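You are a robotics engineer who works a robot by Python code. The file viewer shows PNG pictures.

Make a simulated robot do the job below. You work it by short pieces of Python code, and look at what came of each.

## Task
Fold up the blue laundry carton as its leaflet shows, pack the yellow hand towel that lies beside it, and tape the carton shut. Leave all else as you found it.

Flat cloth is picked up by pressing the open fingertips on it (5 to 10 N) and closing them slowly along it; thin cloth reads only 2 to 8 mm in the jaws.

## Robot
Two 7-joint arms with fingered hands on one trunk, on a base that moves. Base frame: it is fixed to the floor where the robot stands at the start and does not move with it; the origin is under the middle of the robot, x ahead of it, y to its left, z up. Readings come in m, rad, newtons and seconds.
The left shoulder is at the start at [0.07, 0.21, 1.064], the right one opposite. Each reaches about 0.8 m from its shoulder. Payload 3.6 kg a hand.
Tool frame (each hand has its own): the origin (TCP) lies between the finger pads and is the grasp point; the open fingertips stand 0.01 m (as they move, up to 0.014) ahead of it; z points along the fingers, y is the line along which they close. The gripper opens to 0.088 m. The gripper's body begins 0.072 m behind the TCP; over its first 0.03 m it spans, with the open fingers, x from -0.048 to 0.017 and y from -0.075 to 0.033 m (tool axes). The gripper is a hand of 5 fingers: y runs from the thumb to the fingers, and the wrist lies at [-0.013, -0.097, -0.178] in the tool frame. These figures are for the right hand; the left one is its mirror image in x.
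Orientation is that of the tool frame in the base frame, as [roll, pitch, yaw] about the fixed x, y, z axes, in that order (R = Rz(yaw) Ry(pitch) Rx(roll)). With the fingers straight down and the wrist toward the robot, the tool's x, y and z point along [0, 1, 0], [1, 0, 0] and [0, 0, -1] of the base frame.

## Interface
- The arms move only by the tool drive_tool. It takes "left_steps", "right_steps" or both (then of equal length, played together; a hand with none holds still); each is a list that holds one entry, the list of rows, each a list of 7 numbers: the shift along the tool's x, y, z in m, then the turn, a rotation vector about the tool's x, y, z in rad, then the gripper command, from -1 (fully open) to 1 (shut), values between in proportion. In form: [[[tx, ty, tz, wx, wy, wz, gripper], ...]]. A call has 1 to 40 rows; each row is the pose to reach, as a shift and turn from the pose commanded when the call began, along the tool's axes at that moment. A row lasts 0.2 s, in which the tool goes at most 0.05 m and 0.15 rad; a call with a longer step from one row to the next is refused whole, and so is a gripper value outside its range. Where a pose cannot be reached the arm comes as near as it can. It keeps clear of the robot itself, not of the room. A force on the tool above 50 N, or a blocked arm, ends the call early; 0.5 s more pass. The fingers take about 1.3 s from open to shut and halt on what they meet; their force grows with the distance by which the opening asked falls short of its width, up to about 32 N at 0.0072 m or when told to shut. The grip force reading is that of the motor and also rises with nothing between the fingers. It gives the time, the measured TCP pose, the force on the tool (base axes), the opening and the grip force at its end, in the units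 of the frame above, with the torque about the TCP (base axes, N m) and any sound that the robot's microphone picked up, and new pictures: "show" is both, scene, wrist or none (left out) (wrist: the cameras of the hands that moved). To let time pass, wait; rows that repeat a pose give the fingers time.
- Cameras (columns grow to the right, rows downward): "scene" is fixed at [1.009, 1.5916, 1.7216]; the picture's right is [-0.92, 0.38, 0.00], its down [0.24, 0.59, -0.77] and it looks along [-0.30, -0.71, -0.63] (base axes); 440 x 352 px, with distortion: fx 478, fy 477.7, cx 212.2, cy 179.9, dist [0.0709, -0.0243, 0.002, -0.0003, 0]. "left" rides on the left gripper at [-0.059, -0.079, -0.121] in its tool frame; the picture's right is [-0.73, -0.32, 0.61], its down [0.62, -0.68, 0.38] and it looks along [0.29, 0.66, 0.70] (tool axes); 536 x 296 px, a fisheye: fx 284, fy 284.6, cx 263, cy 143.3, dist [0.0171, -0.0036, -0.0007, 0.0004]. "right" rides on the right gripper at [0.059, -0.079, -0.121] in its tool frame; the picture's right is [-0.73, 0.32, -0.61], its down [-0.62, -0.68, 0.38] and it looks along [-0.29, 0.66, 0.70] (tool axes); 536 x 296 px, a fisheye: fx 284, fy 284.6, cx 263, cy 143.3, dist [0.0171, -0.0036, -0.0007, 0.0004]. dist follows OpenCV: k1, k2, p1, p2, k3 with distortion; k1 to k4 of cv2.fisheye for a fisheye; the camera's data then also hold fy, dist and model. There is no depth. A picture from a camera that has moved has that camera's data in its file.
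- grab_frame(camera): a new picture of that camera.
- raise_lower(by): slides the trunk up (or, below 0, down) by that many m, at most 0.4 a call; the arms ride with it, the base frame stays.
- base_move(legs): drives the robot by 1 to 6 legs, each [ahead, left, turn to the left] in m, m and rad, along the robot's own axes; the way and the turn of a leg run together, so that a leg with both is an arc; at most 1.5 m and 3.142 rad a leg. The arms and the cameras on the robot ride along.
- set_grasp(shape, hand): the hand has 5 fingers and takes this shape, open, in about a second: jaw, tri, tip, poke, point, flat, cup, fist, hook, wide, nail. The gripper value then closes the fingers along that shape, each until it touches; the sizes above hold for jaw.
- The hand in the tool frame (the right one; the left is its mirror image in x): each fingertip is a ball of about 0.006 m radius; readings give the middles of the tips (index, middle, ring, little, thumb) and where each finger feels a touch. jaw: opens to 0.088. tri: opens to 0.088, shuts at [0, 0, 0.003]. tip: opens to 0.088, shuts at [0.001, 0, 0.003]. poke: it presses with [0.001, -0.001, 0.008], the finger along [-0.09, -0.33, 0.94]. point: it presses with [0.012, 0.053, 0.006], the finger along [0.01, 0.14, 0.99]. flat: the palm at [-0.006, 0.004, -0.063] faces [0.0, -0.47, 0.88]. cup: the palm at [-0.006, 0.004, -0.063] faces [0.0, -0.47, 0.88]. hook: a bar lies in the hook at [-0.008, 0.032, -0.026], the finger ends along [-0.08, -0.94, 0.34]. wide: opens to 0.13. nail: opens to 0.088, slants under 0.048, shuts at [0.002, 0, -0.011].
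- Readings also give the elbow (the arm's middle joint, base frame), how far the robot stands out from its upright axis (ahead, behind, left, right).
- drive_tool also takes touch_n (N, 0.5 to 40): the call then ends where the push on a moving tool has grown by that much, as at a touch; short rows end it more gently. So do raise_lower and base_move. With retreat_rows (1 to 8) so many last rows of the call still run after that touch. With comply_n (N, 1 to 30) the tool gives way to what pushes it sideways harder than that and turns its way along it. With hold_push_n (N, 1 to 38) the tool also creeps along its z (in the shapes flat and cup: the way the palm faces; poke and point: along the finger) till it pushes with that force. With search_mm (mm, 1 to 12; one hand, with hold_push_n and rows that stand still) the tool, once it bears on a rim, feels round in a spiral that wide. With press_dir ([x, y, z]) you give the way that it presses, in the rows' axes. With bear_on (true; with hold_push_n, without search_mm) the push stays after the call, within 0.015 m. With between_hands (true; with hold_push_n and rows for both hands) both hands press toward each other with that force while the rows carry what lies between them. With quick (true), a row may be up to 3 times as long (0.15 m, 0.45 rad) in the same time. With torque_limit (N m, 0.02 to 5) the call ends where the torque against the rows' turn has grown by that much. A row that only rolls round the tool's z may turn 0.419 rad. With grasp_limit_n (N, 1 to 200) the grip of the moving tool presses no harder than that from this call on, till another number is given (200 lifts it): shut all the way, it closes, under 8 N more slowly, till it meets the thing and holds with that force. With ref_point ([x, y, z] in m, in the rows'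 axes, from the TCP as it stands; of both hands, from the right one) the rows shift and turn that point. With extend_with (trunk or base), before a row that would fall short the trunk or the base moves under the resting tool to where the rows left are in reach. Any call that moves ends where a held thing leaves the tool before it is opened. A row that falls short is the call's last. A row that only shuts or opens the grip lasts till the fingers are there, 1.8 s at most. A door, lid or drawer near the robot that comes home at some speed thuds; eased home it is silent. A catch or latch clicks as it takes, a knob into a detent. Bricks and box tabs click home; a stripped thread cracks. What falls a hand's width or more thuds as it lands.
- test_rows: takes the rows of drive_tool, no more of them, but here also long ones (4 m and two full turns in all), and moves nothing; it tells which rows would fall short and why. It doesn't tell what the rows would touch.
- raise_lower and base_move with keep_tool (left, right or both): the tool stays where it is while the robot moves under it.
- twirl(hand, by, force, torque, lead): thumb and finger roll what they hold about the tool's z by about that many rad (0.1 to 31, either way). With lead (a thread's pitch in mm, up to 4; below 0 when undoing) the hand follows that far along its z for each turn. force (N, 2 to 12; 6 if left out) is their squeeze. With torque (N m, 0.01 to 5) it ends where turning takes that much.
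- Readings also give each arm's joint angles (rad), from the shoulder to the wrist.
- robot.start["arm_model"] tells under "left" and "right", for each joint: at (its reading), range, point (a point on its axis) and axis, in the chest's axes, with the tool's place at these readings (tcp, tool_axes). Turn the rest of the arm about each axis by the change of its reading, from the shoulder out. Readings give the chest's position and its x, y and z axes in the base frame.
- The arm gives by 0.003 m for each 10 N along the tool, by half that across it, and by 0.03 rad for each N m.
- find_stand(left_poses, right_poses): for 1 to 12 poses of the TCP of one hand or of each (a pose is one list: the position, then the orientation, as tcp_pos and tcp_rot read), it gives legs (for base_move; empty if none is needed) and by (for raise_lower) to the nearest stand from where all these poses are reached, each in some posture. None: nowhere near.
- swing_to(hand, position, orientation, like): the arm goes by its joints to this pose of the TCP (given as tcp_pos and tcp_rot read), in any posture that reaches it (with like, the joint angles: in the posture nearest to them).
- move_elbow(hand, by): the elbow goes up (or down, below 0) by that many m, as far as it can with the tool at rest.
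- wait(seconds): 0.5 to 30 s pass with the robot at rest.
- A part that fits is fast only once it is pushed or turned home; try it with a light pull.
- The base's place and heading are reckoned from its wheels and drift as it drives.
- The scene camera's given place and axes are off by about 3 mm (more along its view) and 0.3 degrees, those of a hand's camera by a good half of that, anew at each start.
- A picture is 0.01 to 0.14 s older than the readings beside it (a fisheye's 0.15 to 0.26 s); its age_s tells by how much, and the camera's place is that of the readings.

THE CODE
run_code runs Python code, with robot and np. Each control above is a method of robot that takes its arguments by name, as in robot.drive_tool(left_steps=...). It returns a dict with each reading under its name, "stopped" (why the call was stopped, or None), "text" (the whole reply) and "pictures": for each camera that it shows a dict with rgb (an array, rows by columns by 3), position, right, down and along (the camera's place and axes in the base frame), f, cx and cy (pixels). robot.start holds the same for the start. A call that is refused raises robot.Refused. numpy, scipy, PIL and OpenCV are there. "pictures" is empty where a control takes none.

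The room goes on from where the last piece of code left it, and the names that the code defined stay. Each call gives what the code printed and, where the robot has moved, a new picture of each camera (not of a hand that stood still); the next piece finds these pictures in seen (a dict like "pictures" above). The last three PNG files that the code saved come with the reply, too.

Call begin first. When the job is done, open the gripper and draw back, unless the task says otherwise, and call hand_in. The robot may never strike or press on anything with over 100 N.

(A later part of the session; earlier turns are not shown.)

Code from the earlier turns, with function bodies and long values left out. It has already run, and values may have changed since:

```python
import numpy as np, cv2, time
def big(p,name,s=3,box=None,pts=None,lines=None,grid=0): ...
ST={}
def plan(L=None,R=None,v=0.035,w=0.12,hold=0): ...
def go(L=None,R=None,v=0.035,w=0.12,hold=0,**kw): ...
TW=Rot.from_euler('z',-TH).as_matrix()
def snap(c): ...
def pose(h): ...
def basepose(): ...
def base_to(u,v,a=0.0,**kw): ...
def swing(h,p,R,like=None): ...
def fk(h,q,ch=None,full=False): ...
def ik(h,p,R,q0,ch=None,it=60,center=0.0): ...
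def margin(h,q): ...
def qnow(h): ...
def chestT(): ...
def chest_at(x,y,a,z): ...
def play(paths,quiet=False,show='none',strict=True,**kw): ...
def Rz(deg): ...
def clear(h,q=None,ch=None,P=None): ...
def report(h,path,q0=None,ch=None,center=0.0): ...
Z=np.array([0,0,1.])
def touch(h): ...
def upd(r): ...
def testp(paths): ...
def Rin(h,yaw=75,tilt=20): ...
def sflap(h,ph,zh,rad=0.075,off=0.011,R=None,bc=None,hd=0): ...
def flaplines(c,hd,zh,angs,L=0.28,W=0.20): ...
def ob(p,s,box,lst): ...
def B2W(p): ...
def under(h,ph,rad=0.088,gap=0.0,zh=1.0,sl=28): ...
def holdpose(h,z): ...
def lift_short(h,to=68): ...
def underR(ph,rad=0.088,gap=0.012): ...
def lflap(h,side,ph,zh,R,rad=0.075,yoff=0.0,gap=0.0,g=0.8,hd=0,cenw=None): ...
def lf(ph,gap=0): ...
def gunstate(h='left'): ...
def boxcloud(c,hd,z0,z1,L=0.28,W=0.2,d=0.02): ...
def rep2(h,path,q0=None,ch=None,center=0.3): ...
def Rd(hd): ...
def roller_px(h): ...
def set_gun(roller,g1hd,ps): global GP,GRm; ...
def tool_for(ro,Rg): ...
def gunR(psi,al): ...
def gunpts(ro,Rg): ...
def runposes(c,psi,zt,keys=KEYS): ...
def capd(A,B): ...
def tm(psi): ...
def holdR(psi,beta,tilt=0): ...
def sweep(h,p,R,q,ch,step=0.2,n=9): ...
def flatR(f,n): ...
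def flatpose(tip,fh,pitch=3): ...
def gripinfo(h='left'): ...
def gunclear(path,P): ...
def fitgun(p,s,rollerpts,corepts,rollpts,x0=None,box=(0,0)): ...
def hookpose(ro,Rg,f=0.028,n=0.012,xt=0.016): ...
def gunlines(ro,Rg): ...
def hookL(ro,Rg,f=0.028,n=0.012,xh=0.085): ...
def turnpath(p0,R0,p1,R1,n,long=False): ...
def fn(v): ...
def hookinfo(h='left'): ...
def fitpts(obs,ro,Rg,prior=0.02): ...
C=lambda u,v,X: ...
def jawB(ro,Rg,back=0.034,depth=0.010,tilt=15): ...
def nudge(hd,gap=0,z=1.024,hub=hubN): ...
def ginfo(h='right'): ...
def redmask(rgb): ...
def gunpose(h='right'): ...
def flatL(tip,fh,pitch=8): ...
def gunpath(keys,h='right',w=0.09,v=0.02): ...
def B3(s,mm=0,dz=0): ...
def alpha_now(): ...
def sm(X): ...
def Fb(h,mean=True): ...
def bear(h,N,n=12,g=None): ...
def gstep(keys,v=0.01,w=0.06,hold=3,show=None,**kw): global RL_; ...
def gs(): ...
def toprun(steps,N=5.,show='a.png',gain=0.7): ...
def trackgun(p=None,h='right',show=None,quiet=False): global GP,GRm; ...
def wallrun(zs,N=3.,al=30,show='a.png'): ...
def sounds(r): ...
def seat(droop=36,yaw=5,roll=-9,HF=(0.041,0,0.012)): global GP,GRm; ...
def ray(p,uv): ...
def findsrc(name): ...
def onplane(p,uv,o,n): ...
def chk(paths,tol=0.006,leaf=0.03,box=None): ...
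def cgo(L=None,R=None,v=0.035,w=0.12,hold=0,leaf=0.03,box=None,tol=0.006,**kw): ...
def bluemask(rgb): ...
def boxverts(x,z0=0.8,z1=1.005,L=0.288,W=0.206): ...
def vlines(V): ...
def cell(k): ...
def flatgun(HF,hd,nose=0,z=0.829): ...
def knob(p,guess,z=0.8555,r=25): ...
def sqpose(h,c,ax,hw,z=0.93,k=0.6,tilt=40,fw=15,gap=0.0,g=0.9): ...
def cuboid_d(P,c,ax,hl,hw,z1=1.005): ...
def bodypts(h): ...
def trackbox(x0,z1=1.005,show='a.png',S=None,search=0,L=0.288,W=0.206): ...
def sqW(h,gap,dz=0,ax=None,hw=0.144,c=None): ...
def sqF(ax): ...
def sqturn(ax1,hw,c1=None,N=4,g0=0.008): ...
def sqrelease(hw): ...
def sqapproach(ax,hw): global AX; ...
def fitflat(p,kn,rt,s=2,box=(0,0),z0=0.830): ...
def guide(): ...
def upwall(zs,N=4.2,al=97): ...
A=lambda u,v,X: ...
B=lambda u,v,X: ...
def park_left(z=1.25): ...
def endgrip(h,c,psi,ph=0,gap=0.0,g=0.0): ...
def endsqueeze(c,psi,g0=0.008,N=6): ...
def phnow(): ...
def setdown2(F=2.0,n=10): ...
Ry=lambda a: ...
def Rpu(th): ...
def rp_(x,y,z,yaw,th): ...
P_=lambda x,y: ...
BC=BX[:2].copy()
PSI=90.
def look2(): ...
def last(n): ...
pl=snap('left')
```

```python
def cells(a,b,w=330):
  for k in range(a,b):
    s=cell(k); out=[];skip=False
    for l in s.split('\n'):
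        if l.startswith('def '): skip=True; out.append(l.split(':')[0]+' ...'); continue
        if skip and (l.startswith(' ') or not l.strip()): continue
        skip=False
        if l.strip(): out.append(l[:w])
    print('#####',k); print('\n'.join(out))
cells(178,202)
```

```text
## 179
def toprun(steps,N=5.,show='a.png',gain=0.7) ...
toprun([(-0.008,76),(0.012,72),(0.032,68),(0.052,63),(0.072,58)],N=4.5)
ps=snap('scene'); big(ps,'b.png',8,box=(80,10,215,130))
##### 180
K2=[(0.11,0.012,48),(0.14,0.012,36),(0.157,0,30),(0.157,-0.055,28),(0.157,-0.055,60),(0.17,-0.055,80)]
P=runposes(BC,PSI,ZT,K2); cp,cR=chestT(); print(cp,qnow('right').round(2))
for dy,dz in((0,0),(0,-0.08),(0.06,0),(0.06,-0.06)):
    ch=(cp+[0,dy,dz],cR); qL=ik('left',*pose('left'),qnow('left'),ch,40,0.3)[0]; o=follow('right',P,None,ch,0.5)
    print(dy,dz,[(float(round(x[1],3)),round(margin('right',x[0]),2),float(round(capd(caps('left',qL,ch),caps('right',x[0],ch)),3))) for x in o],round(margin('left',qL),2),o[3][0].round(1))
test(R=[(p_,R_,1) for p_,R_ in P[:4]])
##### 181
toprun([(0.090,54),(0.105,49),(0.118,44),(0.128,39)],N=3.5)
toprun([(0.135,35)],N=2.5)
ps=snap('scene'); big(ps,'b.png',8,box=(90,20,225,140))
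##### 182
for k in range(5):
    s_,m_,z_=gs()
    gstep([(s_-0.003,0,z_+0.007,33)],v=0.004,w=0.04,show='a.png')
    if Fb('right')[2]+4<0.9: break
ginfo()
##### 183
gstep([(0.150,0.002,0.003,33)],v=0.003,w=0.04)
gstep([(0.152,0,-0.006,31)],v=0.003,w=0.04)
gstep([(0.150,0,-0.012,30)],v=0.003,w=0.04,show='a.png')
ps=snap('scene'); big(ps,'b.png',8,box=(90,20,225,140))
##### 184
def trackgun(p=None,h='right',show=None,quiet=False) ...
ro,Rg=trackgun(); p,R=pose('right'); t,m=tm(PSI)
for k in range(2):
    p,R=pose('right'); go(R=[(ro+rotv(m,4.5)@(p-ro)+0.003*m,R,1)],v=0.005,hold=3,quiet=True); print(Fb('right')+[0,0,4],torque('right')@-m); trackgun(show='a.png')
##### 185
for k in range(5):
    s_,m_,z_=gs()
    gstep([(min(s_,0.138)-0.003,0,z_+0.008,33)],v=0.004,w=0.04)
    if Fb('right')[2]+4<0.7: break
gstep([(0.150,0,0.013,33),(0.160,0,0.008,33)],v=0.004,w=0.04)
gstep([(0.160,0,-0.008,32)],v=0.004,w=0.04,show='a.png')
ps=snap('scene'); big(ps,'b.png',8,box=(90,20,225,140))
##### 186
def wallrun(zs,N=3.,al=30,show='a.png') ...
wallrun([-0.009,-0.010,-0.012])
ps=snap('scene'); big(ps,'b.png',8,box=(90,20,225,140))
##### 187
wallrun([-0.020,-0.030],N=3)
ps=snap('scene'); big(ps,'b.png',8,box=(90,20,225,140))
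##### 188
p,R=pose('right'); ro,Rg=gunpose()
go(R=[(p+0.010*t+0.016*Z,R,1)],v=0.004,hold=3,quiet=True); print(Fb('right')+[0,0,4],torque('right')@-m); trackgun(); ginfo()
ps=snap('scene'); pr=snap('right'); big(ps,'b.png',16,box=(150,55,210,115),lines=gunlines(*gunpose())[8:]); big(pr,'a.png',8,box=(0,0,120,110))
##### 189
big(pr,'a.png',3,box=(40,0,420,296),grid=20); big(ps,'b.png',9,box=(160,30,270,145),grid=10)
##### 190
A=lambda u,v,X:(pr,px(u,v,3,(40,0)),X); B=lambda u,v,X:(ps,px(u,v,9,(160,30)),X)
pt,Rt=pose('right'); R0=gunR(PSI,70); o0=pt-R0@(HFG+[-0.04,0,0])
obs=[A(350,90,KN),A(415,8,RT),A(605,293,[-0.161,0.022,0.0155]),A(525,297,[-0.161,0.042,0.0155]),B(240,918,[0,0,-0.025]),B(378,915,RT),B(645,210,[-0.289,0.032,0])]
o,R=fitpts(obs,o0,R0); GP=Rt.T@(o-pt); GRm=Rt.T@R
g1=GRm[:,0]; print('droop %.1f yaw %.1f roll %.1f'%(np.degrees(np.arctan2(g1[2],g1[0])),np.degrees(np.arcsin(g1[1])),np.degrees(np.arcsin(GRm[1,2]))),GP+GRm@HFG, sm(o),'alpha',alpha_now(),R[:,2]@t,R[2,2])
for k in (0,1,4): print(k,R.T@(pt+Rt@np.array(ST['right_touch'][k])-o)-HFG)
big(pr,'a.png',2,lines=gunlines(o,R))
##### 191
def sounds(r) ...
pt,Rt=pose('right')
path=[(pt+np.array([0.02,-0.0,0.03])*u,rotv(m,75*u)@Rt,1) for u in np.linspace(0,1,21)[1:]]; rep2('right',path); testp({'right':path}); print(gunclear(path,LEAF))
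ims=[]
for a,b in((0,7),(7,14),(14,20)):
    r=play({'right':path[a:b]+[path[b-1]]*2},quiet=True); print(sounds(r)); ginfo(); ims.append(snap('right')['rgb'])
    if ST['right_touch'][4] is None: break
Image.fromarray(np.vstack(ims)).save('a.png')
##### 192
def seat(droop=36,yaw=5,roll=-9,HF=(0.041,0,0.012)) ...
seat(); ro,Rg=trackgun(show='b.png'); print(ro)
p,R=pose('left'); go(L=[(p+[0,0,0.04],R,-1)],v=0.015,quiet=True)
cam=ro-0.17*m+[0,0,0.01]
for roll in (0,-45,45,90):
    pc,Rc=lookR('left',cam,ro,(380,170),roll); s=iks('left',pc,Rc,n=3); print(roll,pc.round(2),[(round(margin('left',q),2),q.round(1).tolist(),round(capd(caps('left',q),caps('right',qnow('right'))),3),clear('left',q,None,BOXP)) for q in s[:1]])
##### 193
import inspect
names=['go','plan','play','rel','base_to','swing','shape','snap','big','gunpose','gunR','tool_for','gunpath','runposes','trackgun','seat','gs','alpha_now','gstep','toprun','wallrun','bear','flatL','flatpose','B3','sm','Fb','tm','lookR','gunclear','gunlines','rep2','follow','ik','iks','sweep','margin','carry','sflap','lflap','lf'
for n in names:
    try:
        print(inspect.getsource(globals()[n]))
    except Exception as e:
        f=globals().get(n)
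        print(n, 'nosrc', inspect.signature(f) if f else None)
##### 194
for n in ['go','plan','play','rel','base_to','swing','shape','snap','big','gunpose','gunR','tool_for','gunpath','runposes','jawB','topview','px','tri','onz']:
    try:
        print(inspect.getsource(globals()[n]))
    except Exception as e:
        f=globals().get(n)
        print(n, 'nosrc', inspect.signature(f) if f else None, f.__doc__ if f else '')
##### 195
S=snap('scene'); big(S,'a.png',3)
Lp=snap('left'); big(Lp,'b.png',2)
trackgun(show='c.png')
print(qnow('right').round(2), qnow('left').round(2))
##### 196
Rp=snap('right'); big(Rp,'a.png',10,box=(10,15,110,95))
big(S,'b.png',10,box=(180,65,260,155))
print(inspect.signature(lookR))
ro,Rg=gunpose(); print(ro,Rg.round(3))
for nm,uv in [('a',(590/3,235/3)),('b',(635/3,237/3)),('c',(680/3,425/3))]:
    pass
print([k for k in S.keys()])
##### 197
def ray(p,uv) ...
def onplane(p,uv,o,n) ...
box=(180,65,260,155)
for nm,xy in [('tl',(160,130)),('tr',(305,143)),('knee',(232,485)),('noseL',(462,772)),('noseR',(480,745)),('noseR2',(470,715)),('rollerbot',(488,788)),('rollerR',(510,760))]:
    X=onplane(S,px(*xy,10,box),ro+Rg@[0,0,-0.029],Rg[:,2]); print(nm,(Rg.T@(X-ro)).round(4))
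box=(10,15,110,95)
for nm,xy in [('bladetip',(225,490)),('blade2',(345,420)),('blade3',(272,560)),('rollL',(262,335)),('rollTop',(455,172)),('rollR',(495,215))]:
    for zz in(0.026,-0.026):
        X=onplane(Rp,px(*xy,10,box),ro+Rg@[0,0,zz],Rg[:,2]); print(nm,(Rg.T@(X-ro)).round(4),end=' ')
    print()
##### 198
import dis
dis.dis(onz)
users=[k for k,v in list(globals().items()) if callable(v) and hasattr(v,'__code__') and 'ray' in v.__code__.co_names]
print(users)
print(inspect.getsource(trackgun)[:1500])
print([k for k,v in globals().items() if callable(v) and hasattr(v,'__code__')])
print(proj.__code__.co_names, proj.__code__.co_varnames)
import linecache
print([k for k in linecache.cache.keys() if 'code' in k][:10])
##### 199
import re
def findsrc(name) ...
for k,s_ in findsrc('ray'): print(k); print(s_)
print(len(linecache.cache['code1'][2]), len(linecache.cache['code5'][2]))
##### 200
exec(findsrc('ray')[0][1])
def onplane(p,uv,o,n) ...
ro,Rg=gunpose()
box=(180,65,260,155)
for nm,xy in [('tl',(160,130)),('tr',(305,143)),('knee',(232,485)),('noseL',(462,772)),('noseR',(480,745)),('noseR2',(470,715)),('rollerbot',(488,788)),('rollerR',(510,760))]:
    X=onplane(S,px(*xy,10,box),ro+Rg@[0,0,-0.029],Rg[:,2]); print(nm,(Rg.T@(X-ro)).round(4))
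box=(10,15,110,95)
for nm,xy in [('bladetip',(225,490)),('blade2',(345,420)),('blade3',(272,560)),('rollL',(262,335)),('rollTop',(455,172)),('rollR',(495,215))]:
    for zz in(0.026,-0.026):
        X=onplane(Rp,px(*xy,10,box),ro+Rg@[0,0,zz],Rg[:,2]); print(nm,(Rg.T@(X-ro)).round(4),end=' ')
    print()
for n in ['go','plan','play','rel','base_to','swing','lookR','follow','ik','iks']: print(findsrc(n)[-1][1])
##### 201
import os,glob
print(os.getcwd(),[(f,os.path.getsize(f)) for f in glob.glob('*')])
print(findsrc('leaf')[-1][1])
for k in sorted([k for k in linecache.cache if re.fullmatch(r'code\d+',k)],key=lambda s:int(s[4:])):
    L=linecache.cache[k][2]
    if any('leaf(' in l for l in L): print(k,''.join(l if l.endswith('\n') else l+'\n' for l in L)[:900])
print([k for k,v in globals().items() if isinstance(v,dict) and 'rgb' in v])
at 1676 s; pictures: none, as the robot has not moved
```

```python
cells(234,260)
```

```text
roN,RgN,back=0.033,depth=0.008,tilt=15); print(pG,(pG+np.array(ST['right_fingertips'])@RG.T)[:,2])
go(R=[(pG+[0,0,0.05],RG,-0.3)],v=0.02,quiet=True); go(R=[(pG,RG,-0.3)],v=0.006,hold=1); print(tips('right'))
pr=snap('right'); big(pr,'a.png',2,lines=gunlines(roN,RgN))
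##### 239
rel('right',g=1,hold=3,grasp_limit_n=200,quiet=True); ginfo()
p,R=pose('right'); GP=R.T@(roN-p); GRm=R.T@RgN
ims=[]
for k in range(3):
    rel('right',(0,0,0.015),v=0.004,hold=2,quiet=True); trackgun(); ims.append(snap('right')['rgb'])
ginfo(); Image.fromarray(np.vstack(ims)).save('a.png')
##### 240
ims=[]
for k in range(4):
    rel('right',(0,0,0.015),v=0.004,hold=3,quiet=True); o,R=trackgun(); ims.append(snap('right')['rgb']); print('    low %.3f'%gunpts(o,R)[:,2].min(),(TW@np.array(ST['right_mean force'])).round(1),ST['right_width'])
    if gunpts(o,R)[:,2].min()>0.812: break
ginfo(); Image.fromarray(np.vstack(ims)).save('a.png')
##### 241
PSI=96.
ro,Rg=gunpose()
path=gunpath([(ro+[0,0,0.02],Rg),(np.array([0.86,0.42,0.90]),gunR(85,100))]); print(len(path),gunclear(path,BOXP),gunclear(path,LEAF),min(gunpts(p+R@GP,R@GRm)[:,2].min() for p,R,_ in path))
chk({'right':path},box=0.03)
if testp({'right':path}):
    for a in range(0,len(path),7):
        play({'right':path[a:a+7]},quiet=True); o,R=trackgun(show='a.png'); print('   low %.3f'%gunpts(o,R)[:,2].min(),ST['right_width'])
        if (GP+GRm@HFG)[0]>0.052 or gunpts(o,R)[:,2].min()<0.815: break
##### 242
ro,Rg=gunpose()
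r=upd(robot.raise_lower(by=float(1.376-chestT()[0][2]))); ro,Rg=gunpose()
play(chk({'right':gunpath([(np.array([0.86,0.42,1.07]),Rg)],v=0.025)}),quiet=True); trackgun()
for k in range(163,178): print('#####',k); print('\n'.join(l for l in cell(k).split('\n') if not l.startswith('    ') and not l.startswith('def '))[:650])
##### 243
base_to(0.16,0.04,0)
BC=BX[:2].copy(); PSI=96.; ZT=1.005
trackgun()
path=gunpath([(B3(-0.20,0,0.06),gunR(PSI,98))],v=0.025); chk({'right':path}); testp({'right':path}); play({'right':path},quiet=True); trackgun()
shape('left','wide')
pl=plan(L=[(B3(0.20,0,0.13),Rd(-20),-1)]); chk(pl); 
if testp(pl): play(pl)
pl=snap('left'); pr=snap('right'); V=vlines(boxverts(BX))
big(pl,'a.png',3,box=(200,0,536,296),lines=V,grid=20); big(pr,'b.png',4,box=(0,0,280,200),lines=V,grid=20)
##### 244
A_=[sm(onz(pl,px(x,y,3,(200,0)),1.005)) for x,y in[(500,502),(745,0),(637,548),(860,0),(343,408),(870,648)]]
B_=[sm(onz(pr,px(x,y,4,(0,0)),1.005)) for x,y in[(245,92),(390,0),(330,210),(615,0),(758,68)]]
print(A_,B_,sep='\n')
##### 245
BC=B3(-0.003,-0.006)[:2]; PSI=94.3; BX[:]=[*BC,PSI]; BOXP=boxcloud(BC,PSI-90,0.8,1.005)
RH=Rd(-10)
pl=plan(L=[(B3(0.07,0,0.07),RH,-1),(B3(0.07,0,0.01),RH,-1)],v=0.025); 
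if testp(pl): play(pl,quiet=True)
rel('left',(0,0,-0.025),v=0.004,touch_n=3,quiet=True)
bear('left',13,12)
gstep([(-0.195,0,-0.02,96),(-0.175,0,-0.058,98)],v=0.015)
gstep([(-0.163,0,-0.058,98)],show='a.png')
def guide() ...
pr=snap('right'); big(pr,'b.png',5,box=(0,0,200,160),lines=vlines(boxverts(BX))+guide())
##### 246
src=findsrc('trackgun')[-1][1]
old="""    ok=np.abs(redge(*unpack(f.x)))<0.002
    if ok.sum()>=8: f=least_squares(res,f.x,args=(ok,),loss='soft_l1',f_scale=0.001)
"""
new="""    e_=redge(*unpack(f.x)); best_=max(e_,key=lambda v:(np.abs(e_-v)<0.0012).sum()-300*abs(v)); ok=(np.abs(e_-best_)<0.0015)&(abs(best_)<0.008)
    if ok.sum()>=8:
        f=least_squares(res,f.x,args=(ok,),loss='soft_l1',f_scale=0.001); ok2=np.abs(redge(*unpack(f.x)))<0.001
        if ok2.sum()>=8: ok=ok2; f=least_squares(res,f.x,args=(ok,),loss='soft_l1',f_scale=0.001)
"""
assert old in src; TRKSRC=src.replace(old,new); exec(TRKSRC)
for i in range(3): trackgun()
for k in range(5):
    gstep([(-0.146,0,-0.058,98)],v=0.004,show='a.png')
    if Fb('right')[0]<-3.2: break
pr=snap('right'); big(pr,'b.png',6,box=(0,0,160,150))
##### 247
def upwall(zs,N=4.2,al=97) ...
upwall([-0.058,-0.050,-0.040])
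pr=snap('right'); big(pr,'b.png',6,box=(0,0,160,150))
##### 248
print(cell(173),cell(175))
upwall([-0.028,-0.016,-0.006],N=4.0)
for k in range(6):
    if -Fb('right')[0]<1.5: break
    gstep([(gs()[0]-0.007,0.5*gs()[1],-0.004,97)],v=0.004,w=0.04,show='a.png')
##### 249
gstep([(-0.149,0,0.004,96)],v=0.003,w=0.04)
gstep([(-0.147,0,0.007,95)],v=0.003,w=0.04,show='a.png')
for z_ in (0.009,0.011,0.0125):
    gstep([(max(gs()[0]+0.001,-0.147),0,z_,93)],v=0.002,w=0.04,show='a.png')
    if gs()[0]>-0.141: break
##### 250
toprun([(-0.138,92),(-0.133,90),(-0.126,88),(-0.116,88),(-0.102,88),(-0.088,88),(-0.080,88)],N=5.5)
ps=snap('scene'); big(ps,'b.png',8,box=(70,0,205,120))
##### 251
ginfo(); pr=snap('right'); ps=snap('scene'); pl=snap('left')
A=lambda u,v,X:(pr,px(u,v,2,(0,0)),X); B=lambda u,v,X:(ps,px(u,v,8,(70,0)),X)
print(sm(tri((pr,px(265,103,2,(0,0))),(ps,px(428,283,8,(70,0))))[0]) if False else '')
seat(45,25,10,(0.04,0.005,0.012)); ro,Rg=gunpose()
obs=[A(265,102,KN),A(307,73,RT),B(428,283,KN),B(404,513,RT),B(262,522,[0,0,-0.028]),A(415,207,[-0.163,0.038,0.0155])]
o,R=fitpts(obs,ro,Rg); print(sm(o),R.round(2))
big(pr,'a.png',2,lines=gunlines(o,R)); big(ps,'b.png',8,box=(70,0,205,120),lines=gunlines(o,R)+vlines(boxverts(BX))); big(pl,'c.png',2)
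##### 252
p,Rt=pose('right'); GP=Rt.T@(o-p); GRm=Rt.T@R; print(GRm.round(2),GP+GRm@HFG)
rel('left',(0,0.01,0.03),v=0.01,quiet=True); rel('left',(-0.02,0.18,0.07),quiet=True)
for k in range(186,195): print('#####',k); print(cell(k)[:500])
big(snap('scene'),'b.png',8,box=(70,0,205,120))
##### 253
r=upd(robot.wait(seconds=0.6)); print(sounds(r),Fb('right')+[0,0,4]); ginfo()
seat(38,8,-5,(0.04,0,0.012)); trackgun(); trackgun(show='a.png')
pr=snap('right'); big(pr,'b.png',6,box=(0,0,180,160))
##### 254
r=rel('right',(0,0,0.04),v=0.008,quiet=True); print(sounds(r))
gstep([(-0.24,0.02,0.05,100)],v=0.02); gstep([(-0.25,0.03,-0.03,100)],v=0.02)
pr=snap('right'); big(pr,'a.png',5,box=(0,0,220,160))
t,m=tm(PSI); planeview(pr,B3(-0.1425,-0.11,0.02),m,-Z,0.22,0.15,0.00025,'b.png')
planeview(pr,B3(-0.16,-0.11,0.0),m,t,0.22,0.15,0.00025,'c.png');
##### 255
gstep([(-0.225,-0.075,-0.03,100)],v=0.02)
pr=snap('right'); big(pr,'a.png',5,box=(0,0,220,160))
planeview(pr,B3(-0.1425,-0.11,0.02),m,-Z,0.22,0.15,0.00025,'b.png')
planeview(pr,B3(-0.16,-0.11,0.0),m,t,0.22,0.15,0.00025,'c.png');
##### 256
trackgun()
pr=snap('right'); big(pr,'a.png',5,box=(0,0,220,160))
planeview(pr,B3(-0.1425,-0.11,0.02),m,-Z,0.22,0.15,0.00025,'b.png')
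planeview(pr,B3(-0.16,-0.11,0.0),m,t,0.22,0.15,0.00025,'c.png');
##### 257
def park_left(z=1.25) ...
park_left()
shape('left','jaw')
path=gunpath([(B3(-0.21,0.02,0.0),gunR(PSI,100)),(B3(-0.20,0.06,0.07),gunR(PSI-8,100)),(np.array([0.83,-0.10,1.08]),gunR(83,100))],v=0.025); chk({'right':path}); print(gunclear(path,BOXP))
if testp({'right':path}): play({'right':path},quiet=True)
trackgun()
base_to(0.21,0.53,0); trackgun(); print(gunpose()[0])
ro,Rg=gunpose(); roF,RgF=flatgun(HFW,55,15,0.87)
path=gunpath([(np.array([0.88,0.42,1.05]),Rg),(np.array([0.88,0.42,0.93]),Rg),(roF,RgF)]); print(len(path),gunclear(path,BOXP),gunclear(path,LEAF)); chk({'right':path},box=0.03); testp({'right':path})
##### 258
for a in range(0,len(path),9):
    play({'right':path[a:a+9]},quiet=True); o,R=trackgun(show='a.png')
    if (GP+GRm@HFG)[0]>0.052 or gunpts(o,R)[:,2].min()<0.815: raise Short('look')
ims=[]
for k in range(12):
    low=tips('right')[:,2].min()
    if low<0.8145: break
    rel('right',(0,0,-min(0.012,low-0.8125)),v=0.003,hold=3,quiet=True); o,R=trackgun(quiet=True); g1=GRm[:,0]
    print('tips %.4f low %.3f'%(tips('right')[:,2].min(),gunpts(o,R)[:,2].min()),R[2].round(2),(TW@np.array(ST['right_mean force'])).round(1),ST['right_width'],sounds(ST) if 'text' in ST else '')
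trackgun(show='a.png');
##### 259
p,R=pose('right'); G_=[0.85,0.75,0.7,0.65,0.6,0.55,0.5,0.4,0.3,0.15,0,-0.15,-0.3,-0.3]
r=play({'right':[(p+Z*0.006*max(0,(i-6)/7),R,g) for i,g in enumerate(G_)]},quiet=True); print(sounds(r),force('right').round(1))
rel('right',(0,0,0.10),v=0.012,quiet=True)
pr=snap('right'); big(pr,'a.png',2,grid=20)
at 1676 s; pictures: none, as the robot has not moved
```

```python
print(BC,PSI,basepose(),chestT()[0],qnow('left').round(2),qnow('right').round(2))
last('report'); last('boxverts'); last('testp'); last('rep2'); last('clear'); last('iks'); last('follow')
BC=np.array([BC[0],BC[1],0.])
for zc in (1.12,1.18,1.24,1.30):
  for xb in (0.14,0.17):
    ch=chest_at(xb,0.033,0,zc); print(zc,xb,end=' ')
    report('left',[sflap('left',0,0.903,off=0.05)]+[sflap('left',p,0.903) for p in range(0,121,10)],q0=np.array([0.8,0.9,-1,1.5,1.9,-1,-0.8]),ch=ch,center=0.3)
```

```text
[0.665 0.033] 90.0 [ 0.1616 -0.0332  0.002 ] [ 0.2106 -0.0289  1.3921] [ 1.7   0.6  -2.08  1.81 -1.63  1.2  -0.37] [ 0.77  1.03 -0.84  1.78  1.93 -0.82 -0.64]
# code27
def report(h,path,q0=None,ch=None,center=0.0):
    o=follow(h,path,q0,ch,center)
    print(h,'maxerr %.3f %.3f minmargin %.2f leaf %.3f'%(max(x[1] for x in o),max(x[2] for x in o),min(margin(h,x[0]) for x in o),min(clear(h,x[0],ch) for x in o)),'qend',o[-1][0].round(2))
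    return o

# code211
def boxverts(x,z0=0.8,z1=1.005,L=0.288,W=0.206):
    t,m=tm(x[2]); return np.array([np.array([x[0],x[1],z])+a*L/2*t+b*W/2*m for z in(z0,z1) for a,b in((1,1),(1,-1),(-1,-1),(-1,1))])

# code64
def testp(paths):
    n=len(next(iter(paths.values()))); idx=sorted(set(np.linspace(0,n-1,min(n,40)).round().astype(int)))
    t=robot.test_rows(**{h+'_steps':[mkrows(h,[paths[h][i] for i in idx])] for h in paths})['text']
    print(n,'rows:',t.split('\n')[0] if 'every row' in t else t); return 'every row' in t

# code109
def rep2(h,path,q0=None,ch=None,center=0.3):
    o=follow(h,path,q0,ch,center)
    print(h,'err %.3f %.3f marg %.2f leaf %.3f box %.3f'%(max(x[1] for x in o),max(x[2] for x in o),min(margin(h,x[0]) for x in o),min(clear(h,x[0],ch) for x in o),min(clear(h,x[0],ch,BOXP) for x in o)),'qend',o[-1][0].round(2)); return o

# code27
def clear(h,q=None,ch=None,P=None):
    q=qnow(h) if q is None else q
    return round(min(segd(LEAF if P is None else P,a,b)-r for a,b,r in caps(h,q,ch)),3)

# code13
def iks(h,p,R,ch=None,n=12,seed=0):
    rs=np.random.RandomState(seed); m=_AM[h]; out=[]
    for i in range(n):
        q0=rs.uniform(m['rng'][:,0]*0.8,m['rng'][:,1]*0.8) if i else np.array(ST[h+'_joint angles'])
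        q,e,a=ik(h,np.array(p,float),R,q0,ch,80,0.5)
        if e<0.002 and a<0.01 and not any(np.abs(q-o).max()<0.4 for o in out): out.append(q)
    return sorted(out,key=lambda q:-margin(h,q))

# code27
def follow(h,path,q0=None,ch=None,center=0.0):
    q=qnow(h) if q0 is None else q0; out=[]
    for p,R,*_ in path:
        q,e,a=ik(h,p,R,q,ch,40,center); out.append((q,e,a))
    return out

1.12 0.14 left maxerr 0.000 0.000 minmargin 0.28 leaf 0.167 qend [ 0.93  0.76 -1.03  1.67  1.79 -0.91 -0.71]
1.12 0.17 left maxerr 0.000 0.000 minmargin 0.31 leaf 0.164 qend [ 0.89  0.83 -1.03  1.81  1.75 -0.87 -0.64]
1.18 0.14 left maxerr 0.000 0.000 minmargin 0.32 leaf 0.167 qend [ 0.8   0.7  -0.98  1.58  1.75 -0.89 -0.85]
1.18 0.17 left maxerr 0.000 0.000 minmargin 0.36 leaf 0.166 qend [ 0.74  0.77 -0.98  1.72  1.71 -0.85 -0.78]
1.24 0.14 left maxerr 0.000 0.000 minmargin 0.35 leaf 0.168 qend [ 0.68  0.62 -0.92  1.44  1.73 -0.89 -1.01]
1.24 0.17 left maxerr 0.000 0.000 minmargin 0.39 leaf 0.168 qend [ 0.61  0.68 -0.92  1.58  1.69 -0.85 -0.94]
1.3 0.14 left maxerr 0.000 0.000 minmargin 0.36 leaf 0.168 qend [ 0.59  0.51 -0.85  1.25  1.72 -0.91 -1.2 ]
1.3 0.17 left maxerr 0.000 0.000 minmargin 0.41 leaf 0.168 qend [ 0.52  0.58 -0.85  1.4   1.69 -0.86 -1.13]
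at 1676 s; pictures: none, as the robot has not moved
```

```python
p,R=pose('left')
WL=[([0.66,0.16,1.12],R,0.8),([0.68,0.22,1.13],Rz(-45)@R),([0.70,0.24,1.14],Rz(-90)@R),([0.68,0.25,1.15],Rz(-130)@R),([0.665,0.22,1.16],Rin('left'))]
pl=plan(L=WL); o=rep2('left',pl['left']); print([round(margin('left',x[0]),2) for x in o]); testp(pl)
```

```text
left err 0.080 0.337 marg 0.03 leaf 0.222 box 0.071 qend [ 1.87  0.95 -2.54  1.47 -2.83 -0.9  -2.06]
[0.2, 0.18, 0.15, 0.15, 0.15, 0.15, 0.15, 0.15, 0.15, 0.15, 0.16, 0.16, 0.17, 0.17, 0.17, 0.17, 0.18, 0.17, 0.17, 0.17, 0.07, 0.03, 0.03, 0.03, 0.03, 0.03, 0.03, 0.03, 0.03, 0.03, 0.03, 0.03]
32 rows: left hand would fall short: row 22, 23, 24, 25, 26, 27, 28, 29, 30, 31, 32 (row 22: joint 7 at its end (1 is at the shoulder); short by 0.003 m and 0.105 rad; another posture of the arm reaches the last pose; with extend_with the robot looks for a place from which the rows are in reach)
left fingertips at the last pose, as now bent (base frame): [[0.599, 0.35, 1.158], [0.611, 0.356, 1.158], [0.624, 0.363, 1.16], [0.634, 0.37, 1.169], [0.594, 0.368, 1.153]]
at 1676 s; pictures: scene
```

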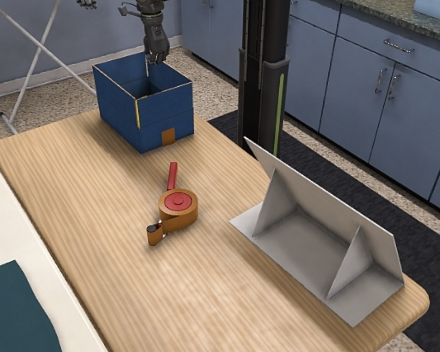

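```python
p,R=pose('left')
cgo(L=[([0.66,0.14,1.12],R,0.8),([0.70,0.21,1.17],Rz(-45)@R)],quiet=True)
pT=np.array([0.68,0.22,1.19])
q,e,a=ik('left',pT,Rin('left'),np.array([0.8,0.9,-1,1.5,1.9,-1,-0.8]),None,60,0.5); print(q.round(2),e,a,qnow('left').round(2))
qs=np.linspace(qnow('left'),q,15); print([ (fk('left',x)[0].round(2).tolist(),clear('left',x)) for x in qs[::2]])
```

```text
left err 0.000 0.000 marg 0.12 leaf 0.319 box 0.071 qend [ 1.92  0.86 -2.08  1.68 -1.48  1.29 -1.6 ]
[ 0.93  1.14 -0.88  1.61  2.2  -1.17 -1.07] 1.0321566565283993e-05 3.244418093314908e-05 [ 1.93  0.87 -2.08  1.69 -1.47  1.29 -1.6 ]
[([0.7, 0.21, 1.17], np.float64(0.32)), ([0.71, 0.09, 1.22], np.float64(0.387)), ([0.76, 0.05, 1.31], np.float64(0.37)), ([0.84, 0.12, 1.36], np.float64(0.353)), ([0.88, 0.21, 1.32], np.float64(0.322)), ([0.86, 0.27, 1.24], np.float64(0.298)), ([0.78, 0.26, 1.17], np.float64(0.302)), ([0.68, 0.22, 1.19], np.float64(0.285))]
at 1678 s; pictures: scene, left
```

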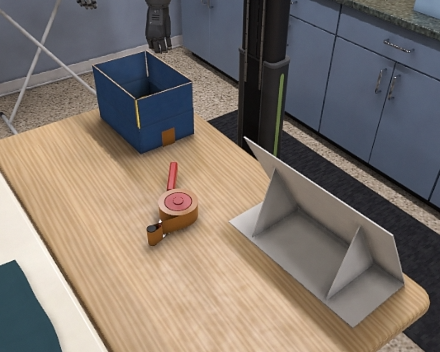

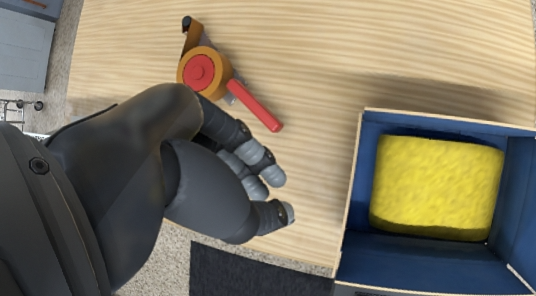

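```python
swing('left',pT,Rin('left'),like=q)
base_to(0.16,0.033,0)
cgo(L=[([0.665,0.21,1.21],Rin('left'),0.8)],R=[([0.665,-0.145,1.21],Rin('right'),0.8)],quiet=True)
r=upd(robot.raise_lower(by=float(1.27-chestT()[0][2]))); print(pose('left')[0],pose('right')[0],chestT()[0])
pl=snap('left'); pr=snap('right'); BX=np.array([0.667,0.033,90.]); V=vlines(boxverts(BX,z1=1.003))
big(pl,'a.png',3,box=(200,0,536,296),lines=V,grid=20); big(pr,'b.png',3,box=(0,0,336,296),lines=V,grid=20)
```

```text
t=1682.2
  L p=[0.6804 0.2202 1.1899] y=[ 0.26 -0.91  0.33] z=[-0.   -0.34 -0.94] F=[-0.7  0.4 -0.3] w=0.0068 gf=0.0 q=[ 1.1  1.2 -1.1  1.6  2.3 -1.1 -1.1]
t=1683.8
  L p=[0.6787 0.291  1.1889] y=[ 0.26 -0.91  0.33] z=[-0.   -0.34 -0.94] F=[0.6 0.4 0.3] w=0.0068 gf=0.1 q=[ 1.1  1.2 -1.1  1.6  2.3 -1.1 -1.1]
  R p=[ 0.6896 -0.1231  1.1564] y=[0.5  0.78 0.38] z=[ 0.01  0.43 -0.9 ] F=[-0.3 -0.4 -0.2] w=0.0090 gf=0.0 q=[ 0.8  1.  -0.8  1.8  1.9 -0.8 -0.6]
base [0.1617 0.0333 0.002 ]
left err 0.000 0.000 marg 0.31 leaf 0.266 box 0.214 qend [ 0.98  1.07 -0.92  1.82  2.04 -1.03 -0.79]
right err 0.000 0.000 marg 0.35 leaf 0.692 box 0.178 qend [ 0.92  1.09 -0.85  1.81  2.07 -1.07 -0.83]
[0.6653 0.2058 1.0926] [ 0.6641 -0.1482  1.0939] [0.2087 0.0385 1.2704]
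at 1687 s; pictures: scene, right, left, a.png, b.png
```

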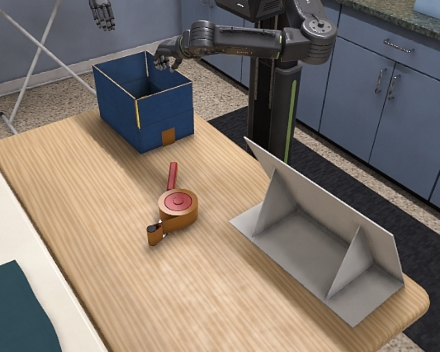

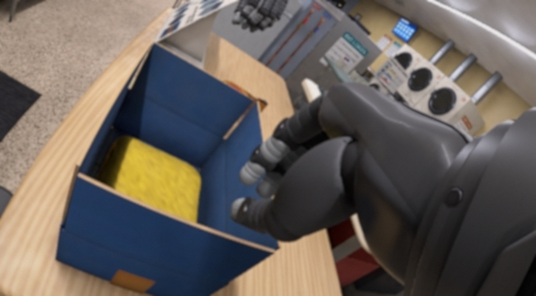

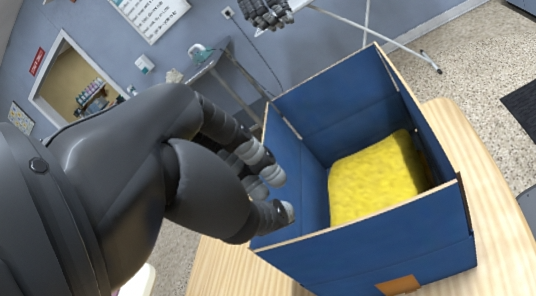

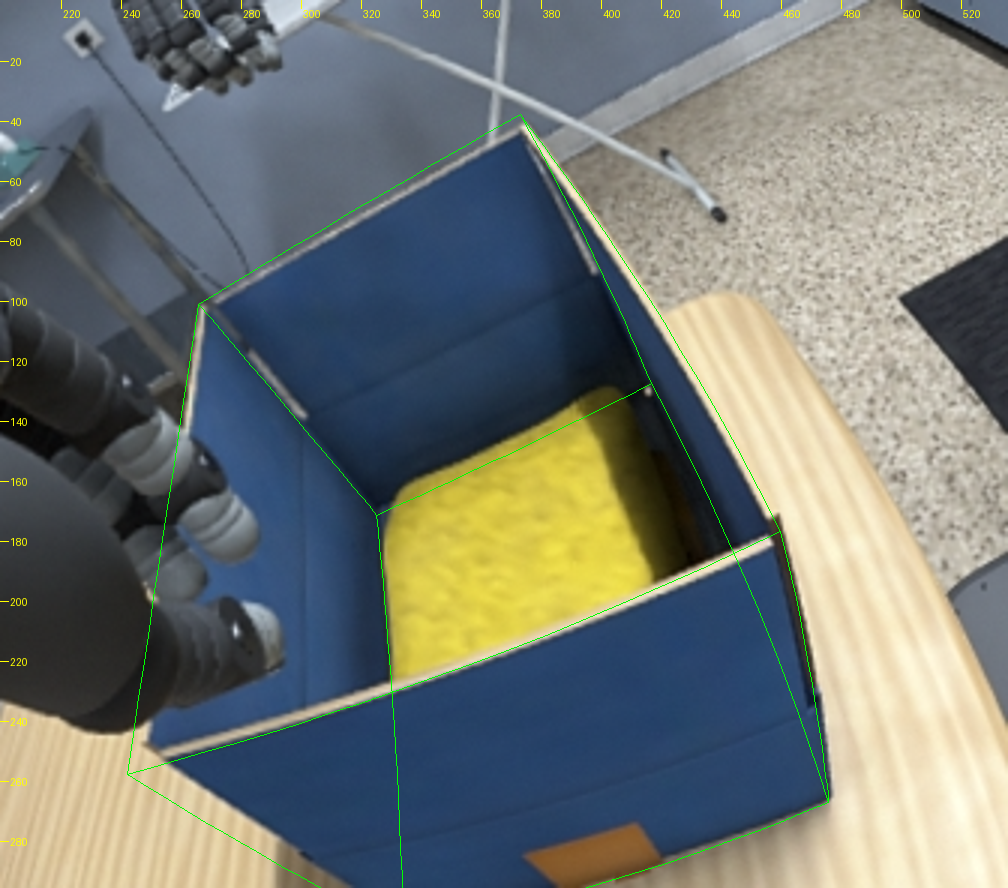

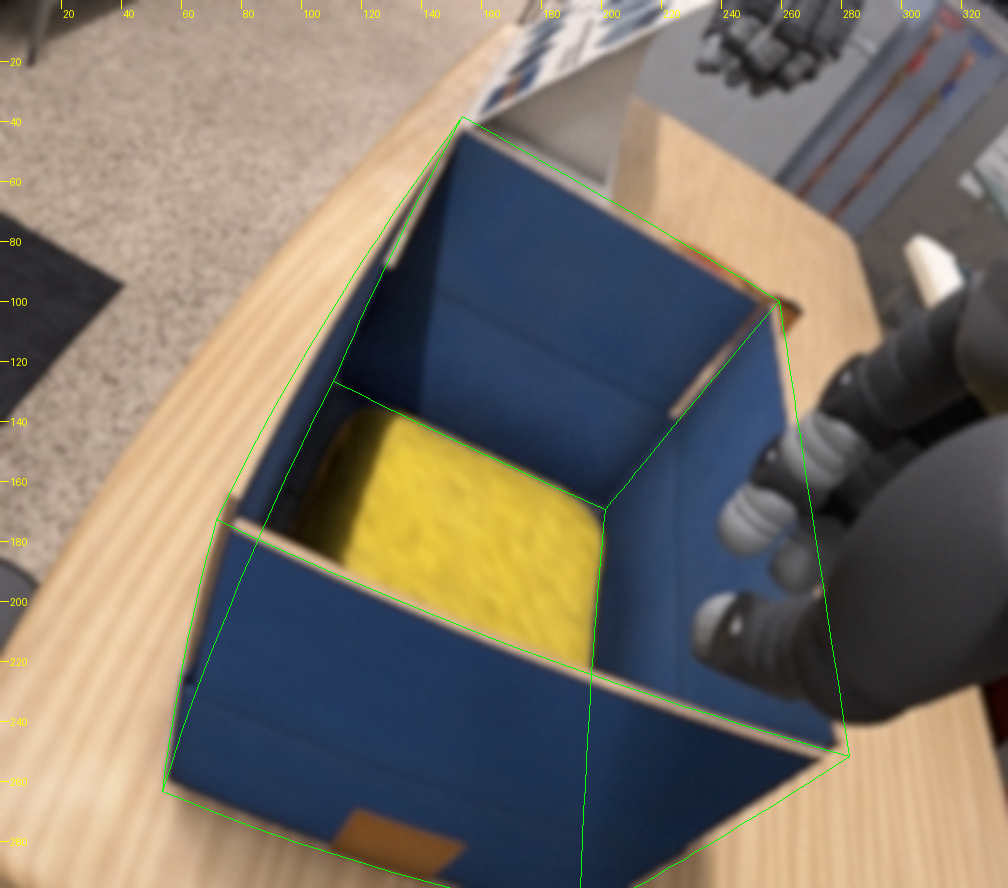

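```python
BC=np.array([0.666,0.032,0.]); ZH=0.901; sg={'left':1,'right':-1}
def both(f): return dict(L=f('left'),R=f('right'))
W=both(lambda h:[(sflap(h,0,ZH,off=0.04)[0]+0.07*Z,Rin(h),0.8),sflap(h,0,ZH,off=0.035)])
print(W['L'][-1][0],W['R'][-1][0])
pa=plan(**W,v=0.025); chk(pa)
if testp(pa):
    play(pa,quiet=True)
    r=go(**both(lambda h:[sflap(h,p,ZH) for p in range(0,61,10)]),v=0.006,hold=3)
big(snap('scene'),'a.png',5,(60,0,240,170));
```

```text
[0.6572 0.2094 0.9773] [ 0.6572 -0.1454  0.9773]
left err 0.000 0.000 marg 0.42 leaf 0.180 box 0.005 qend [ 0.64  0.98 -0.8   1.73  1.94 -0.97 -1.01]
right err 0.000 0.000 marg 0.37 leaf 0.683 box 0.006 qend [ 0.62  1.   -0.78  1.72  1.96 -0.99 -1.03]
5 rows: every row is in reach
t=1694.2
  L p=[0.6581 0.1149 0.9498] y=[ 0.26 -0.91  0.33] z=[ 0.01 -0.34 -0.94] F=[0.  2.4 2.9] w=0.0071 gf=0.0 q=[ 0.9  0.9 -1.3  1.7  1.9 -0.7 -0.9]
  R p=[ 0.656  -0.0509  0.95  ] y=[0.26 0.91 0.33] z=[ 0.    0.34 -0.94] F=[-0.  -2.9  2.6] w=0.0099 gf=0.0 q=[ 0.7  0.8 -1.   1.7  1.7 -0.8 -0.8]
  left_mean force: [-0.88, 2.69, 2.02]
  left_touch: [[-0.0079, 0.0126, 0.0114], -, -, -, -]
  right_mean force: [0.61, -2.47, 1.99]
  right_touch: [[0.0091, 0.0116, 0.0095], -, -, -, -]
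at 1694 s; pictures: scene, right, left, a.png
```

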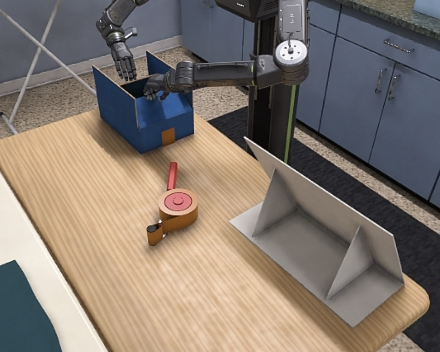

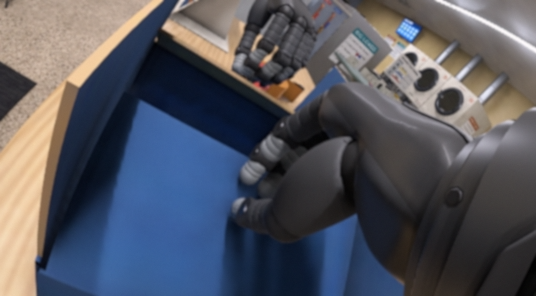

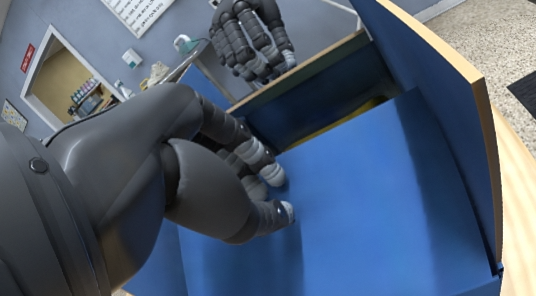

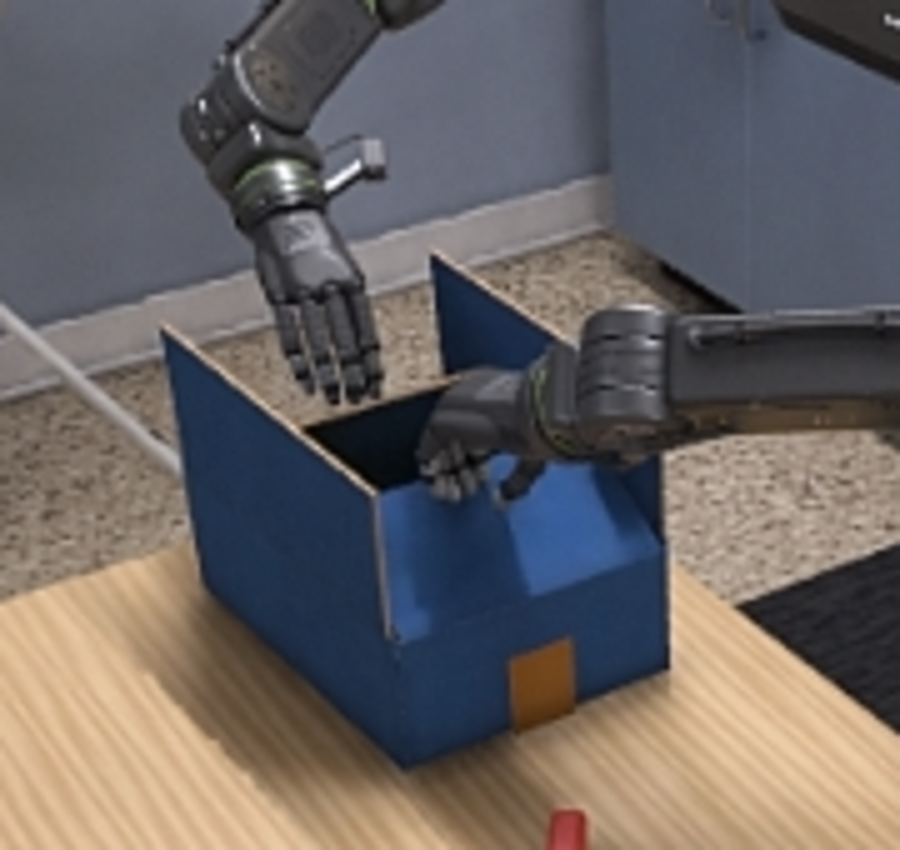

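```python
def flapM(h,ph,rad=0.08):
    F=TW@np.array(ST[h+'_mean force']); t=np.radians(ph); n=np.array([0,sg[h]*np.cos(t),np.sin(t)]); return round(float(F@n)*rad,2)
BC2=BC+[0.008,0,0]
cur=60
for ph in (80,95,105,112):
    r=play({h:[sflap(h,p,ZH,bc=BC2) for p in np.linspace(cur,ph,5)[1:]]+[sflap(h,ph,ZH,bc=BC2)]*3 for h in sg},quiet=True,touch_n=9); cur=ph
    r=upd(robot.wait(seconds=1)); print(ph,flapM('left',ph),flapM('right',ph),[t for t in touch('left') if t],[t for t in touch('right') if t],r['stopped'])
big(snap('scene'),'a.png',5,(60,0,240,170));
```

```text
80 0.27 0.24 [[0.66, 0.111, 0.912]] [[0.659, -0.048, 0.913]] None
95 0.24 0.27 [[0.659, 0.105, 0.894]] [[0.659, -0.042, 0.892]] None
105 0.24 0.2 [[0.664, 0.106, 0.879]] [[0.658, -0.044, 0.881]] None
112 0.56 0.46 [[0.664, 0.111, 0.879]] [[0.659, -0.044, 0.875]] None
at 1707 s; pictures: scene, right, left, a.png
```

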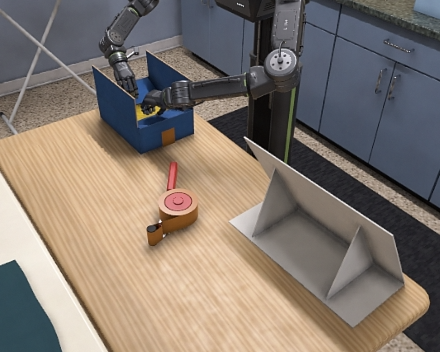

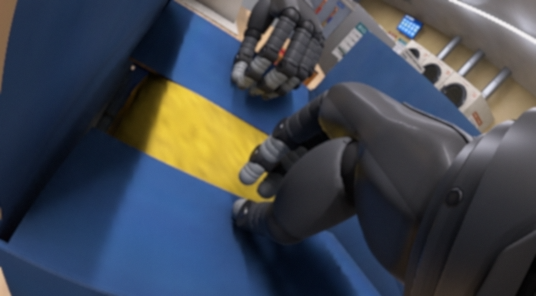

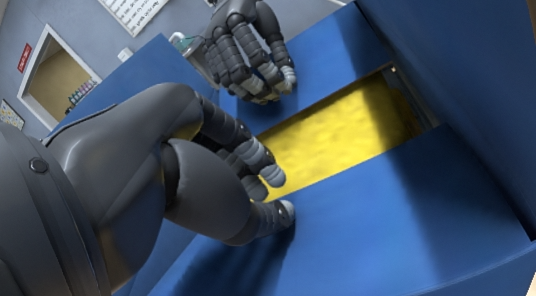

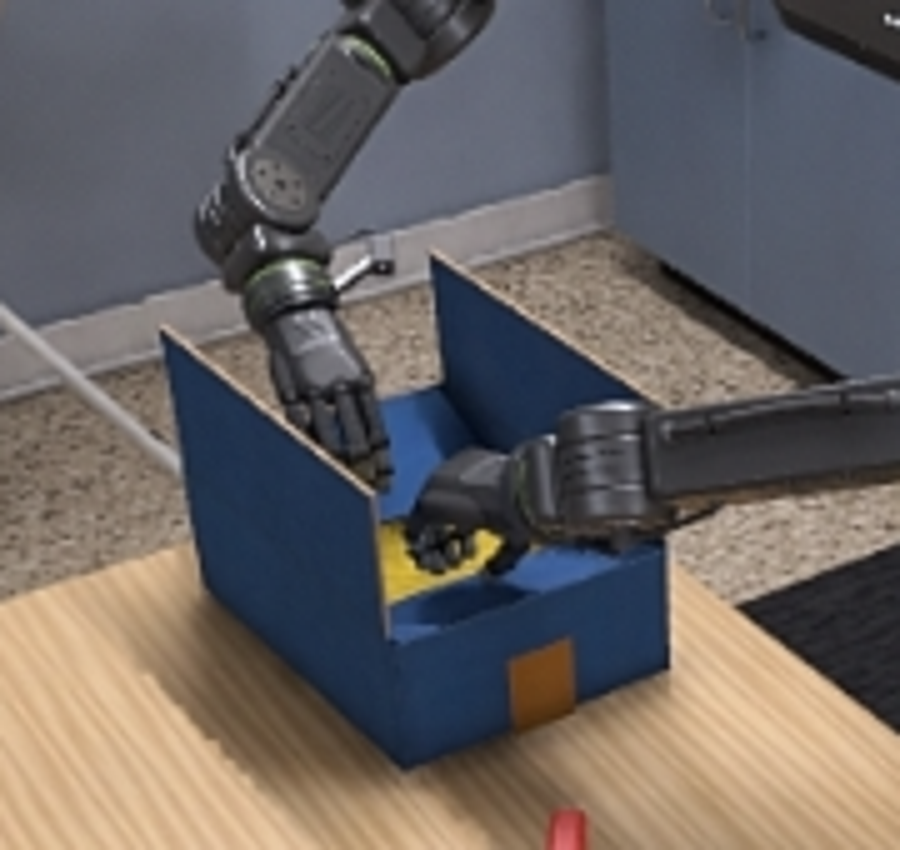

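```python
r=upd(robot.wait(seconds=10)); print(112,flapM('left',112),flapM('right',112))
for ph in (104,97,91,86,81,76,70):
    r=play({h:[sflap(h,p,ZH,bc=BC2) for p in np.linspace(cur,ph,3)[1:]]+[sflap(h,ph,ZH,bc=BC2)]*2 for h in sg},quiet=True); cur=ph
    r=upd(robot.wait(seconds=1)); print(ph,flapM('left',ph),flapM('right',ph),[t for t in touch('left') if t],[t for t in touch('right') if t])
    if not any(touch('left')) and not any(touch('right')): break
r=go(**both(lambda h:[(pose(h)[0]+[0,sg[h]*0.02,0.06],None),([0.665,0.032+sg[h]*0.15,1.08],None)]),quiet=True)
pl=snap('left'); pr=snap('right'); LN_=flaplines(BC,0,ZH+0.002,dict(left=90,right=90,near=0,far=0))
big(pl,'a.png',3,box=(200,0,536,296),lines=LN_,grid=20); big(pr,'b.png',3,box=(0,0,336,296),lines=LN_,grid=20)
```

```text
112 0.55 0.41
104 0.14 0.11 [[0.661, 0.107, 0.881]] [[0.659, -0.043, 0.88]]
97 0.12 0.11 [[0.659, 0.106, 0.889]] [[0.659, -0.042, 0.89]]
91 0.03 0.04 [] [[0.659, -0.044, 0.899]]
86 0.0 -0.0 [] []
at 1729 s; pictures: scene, right, left, a.png, b.png
```

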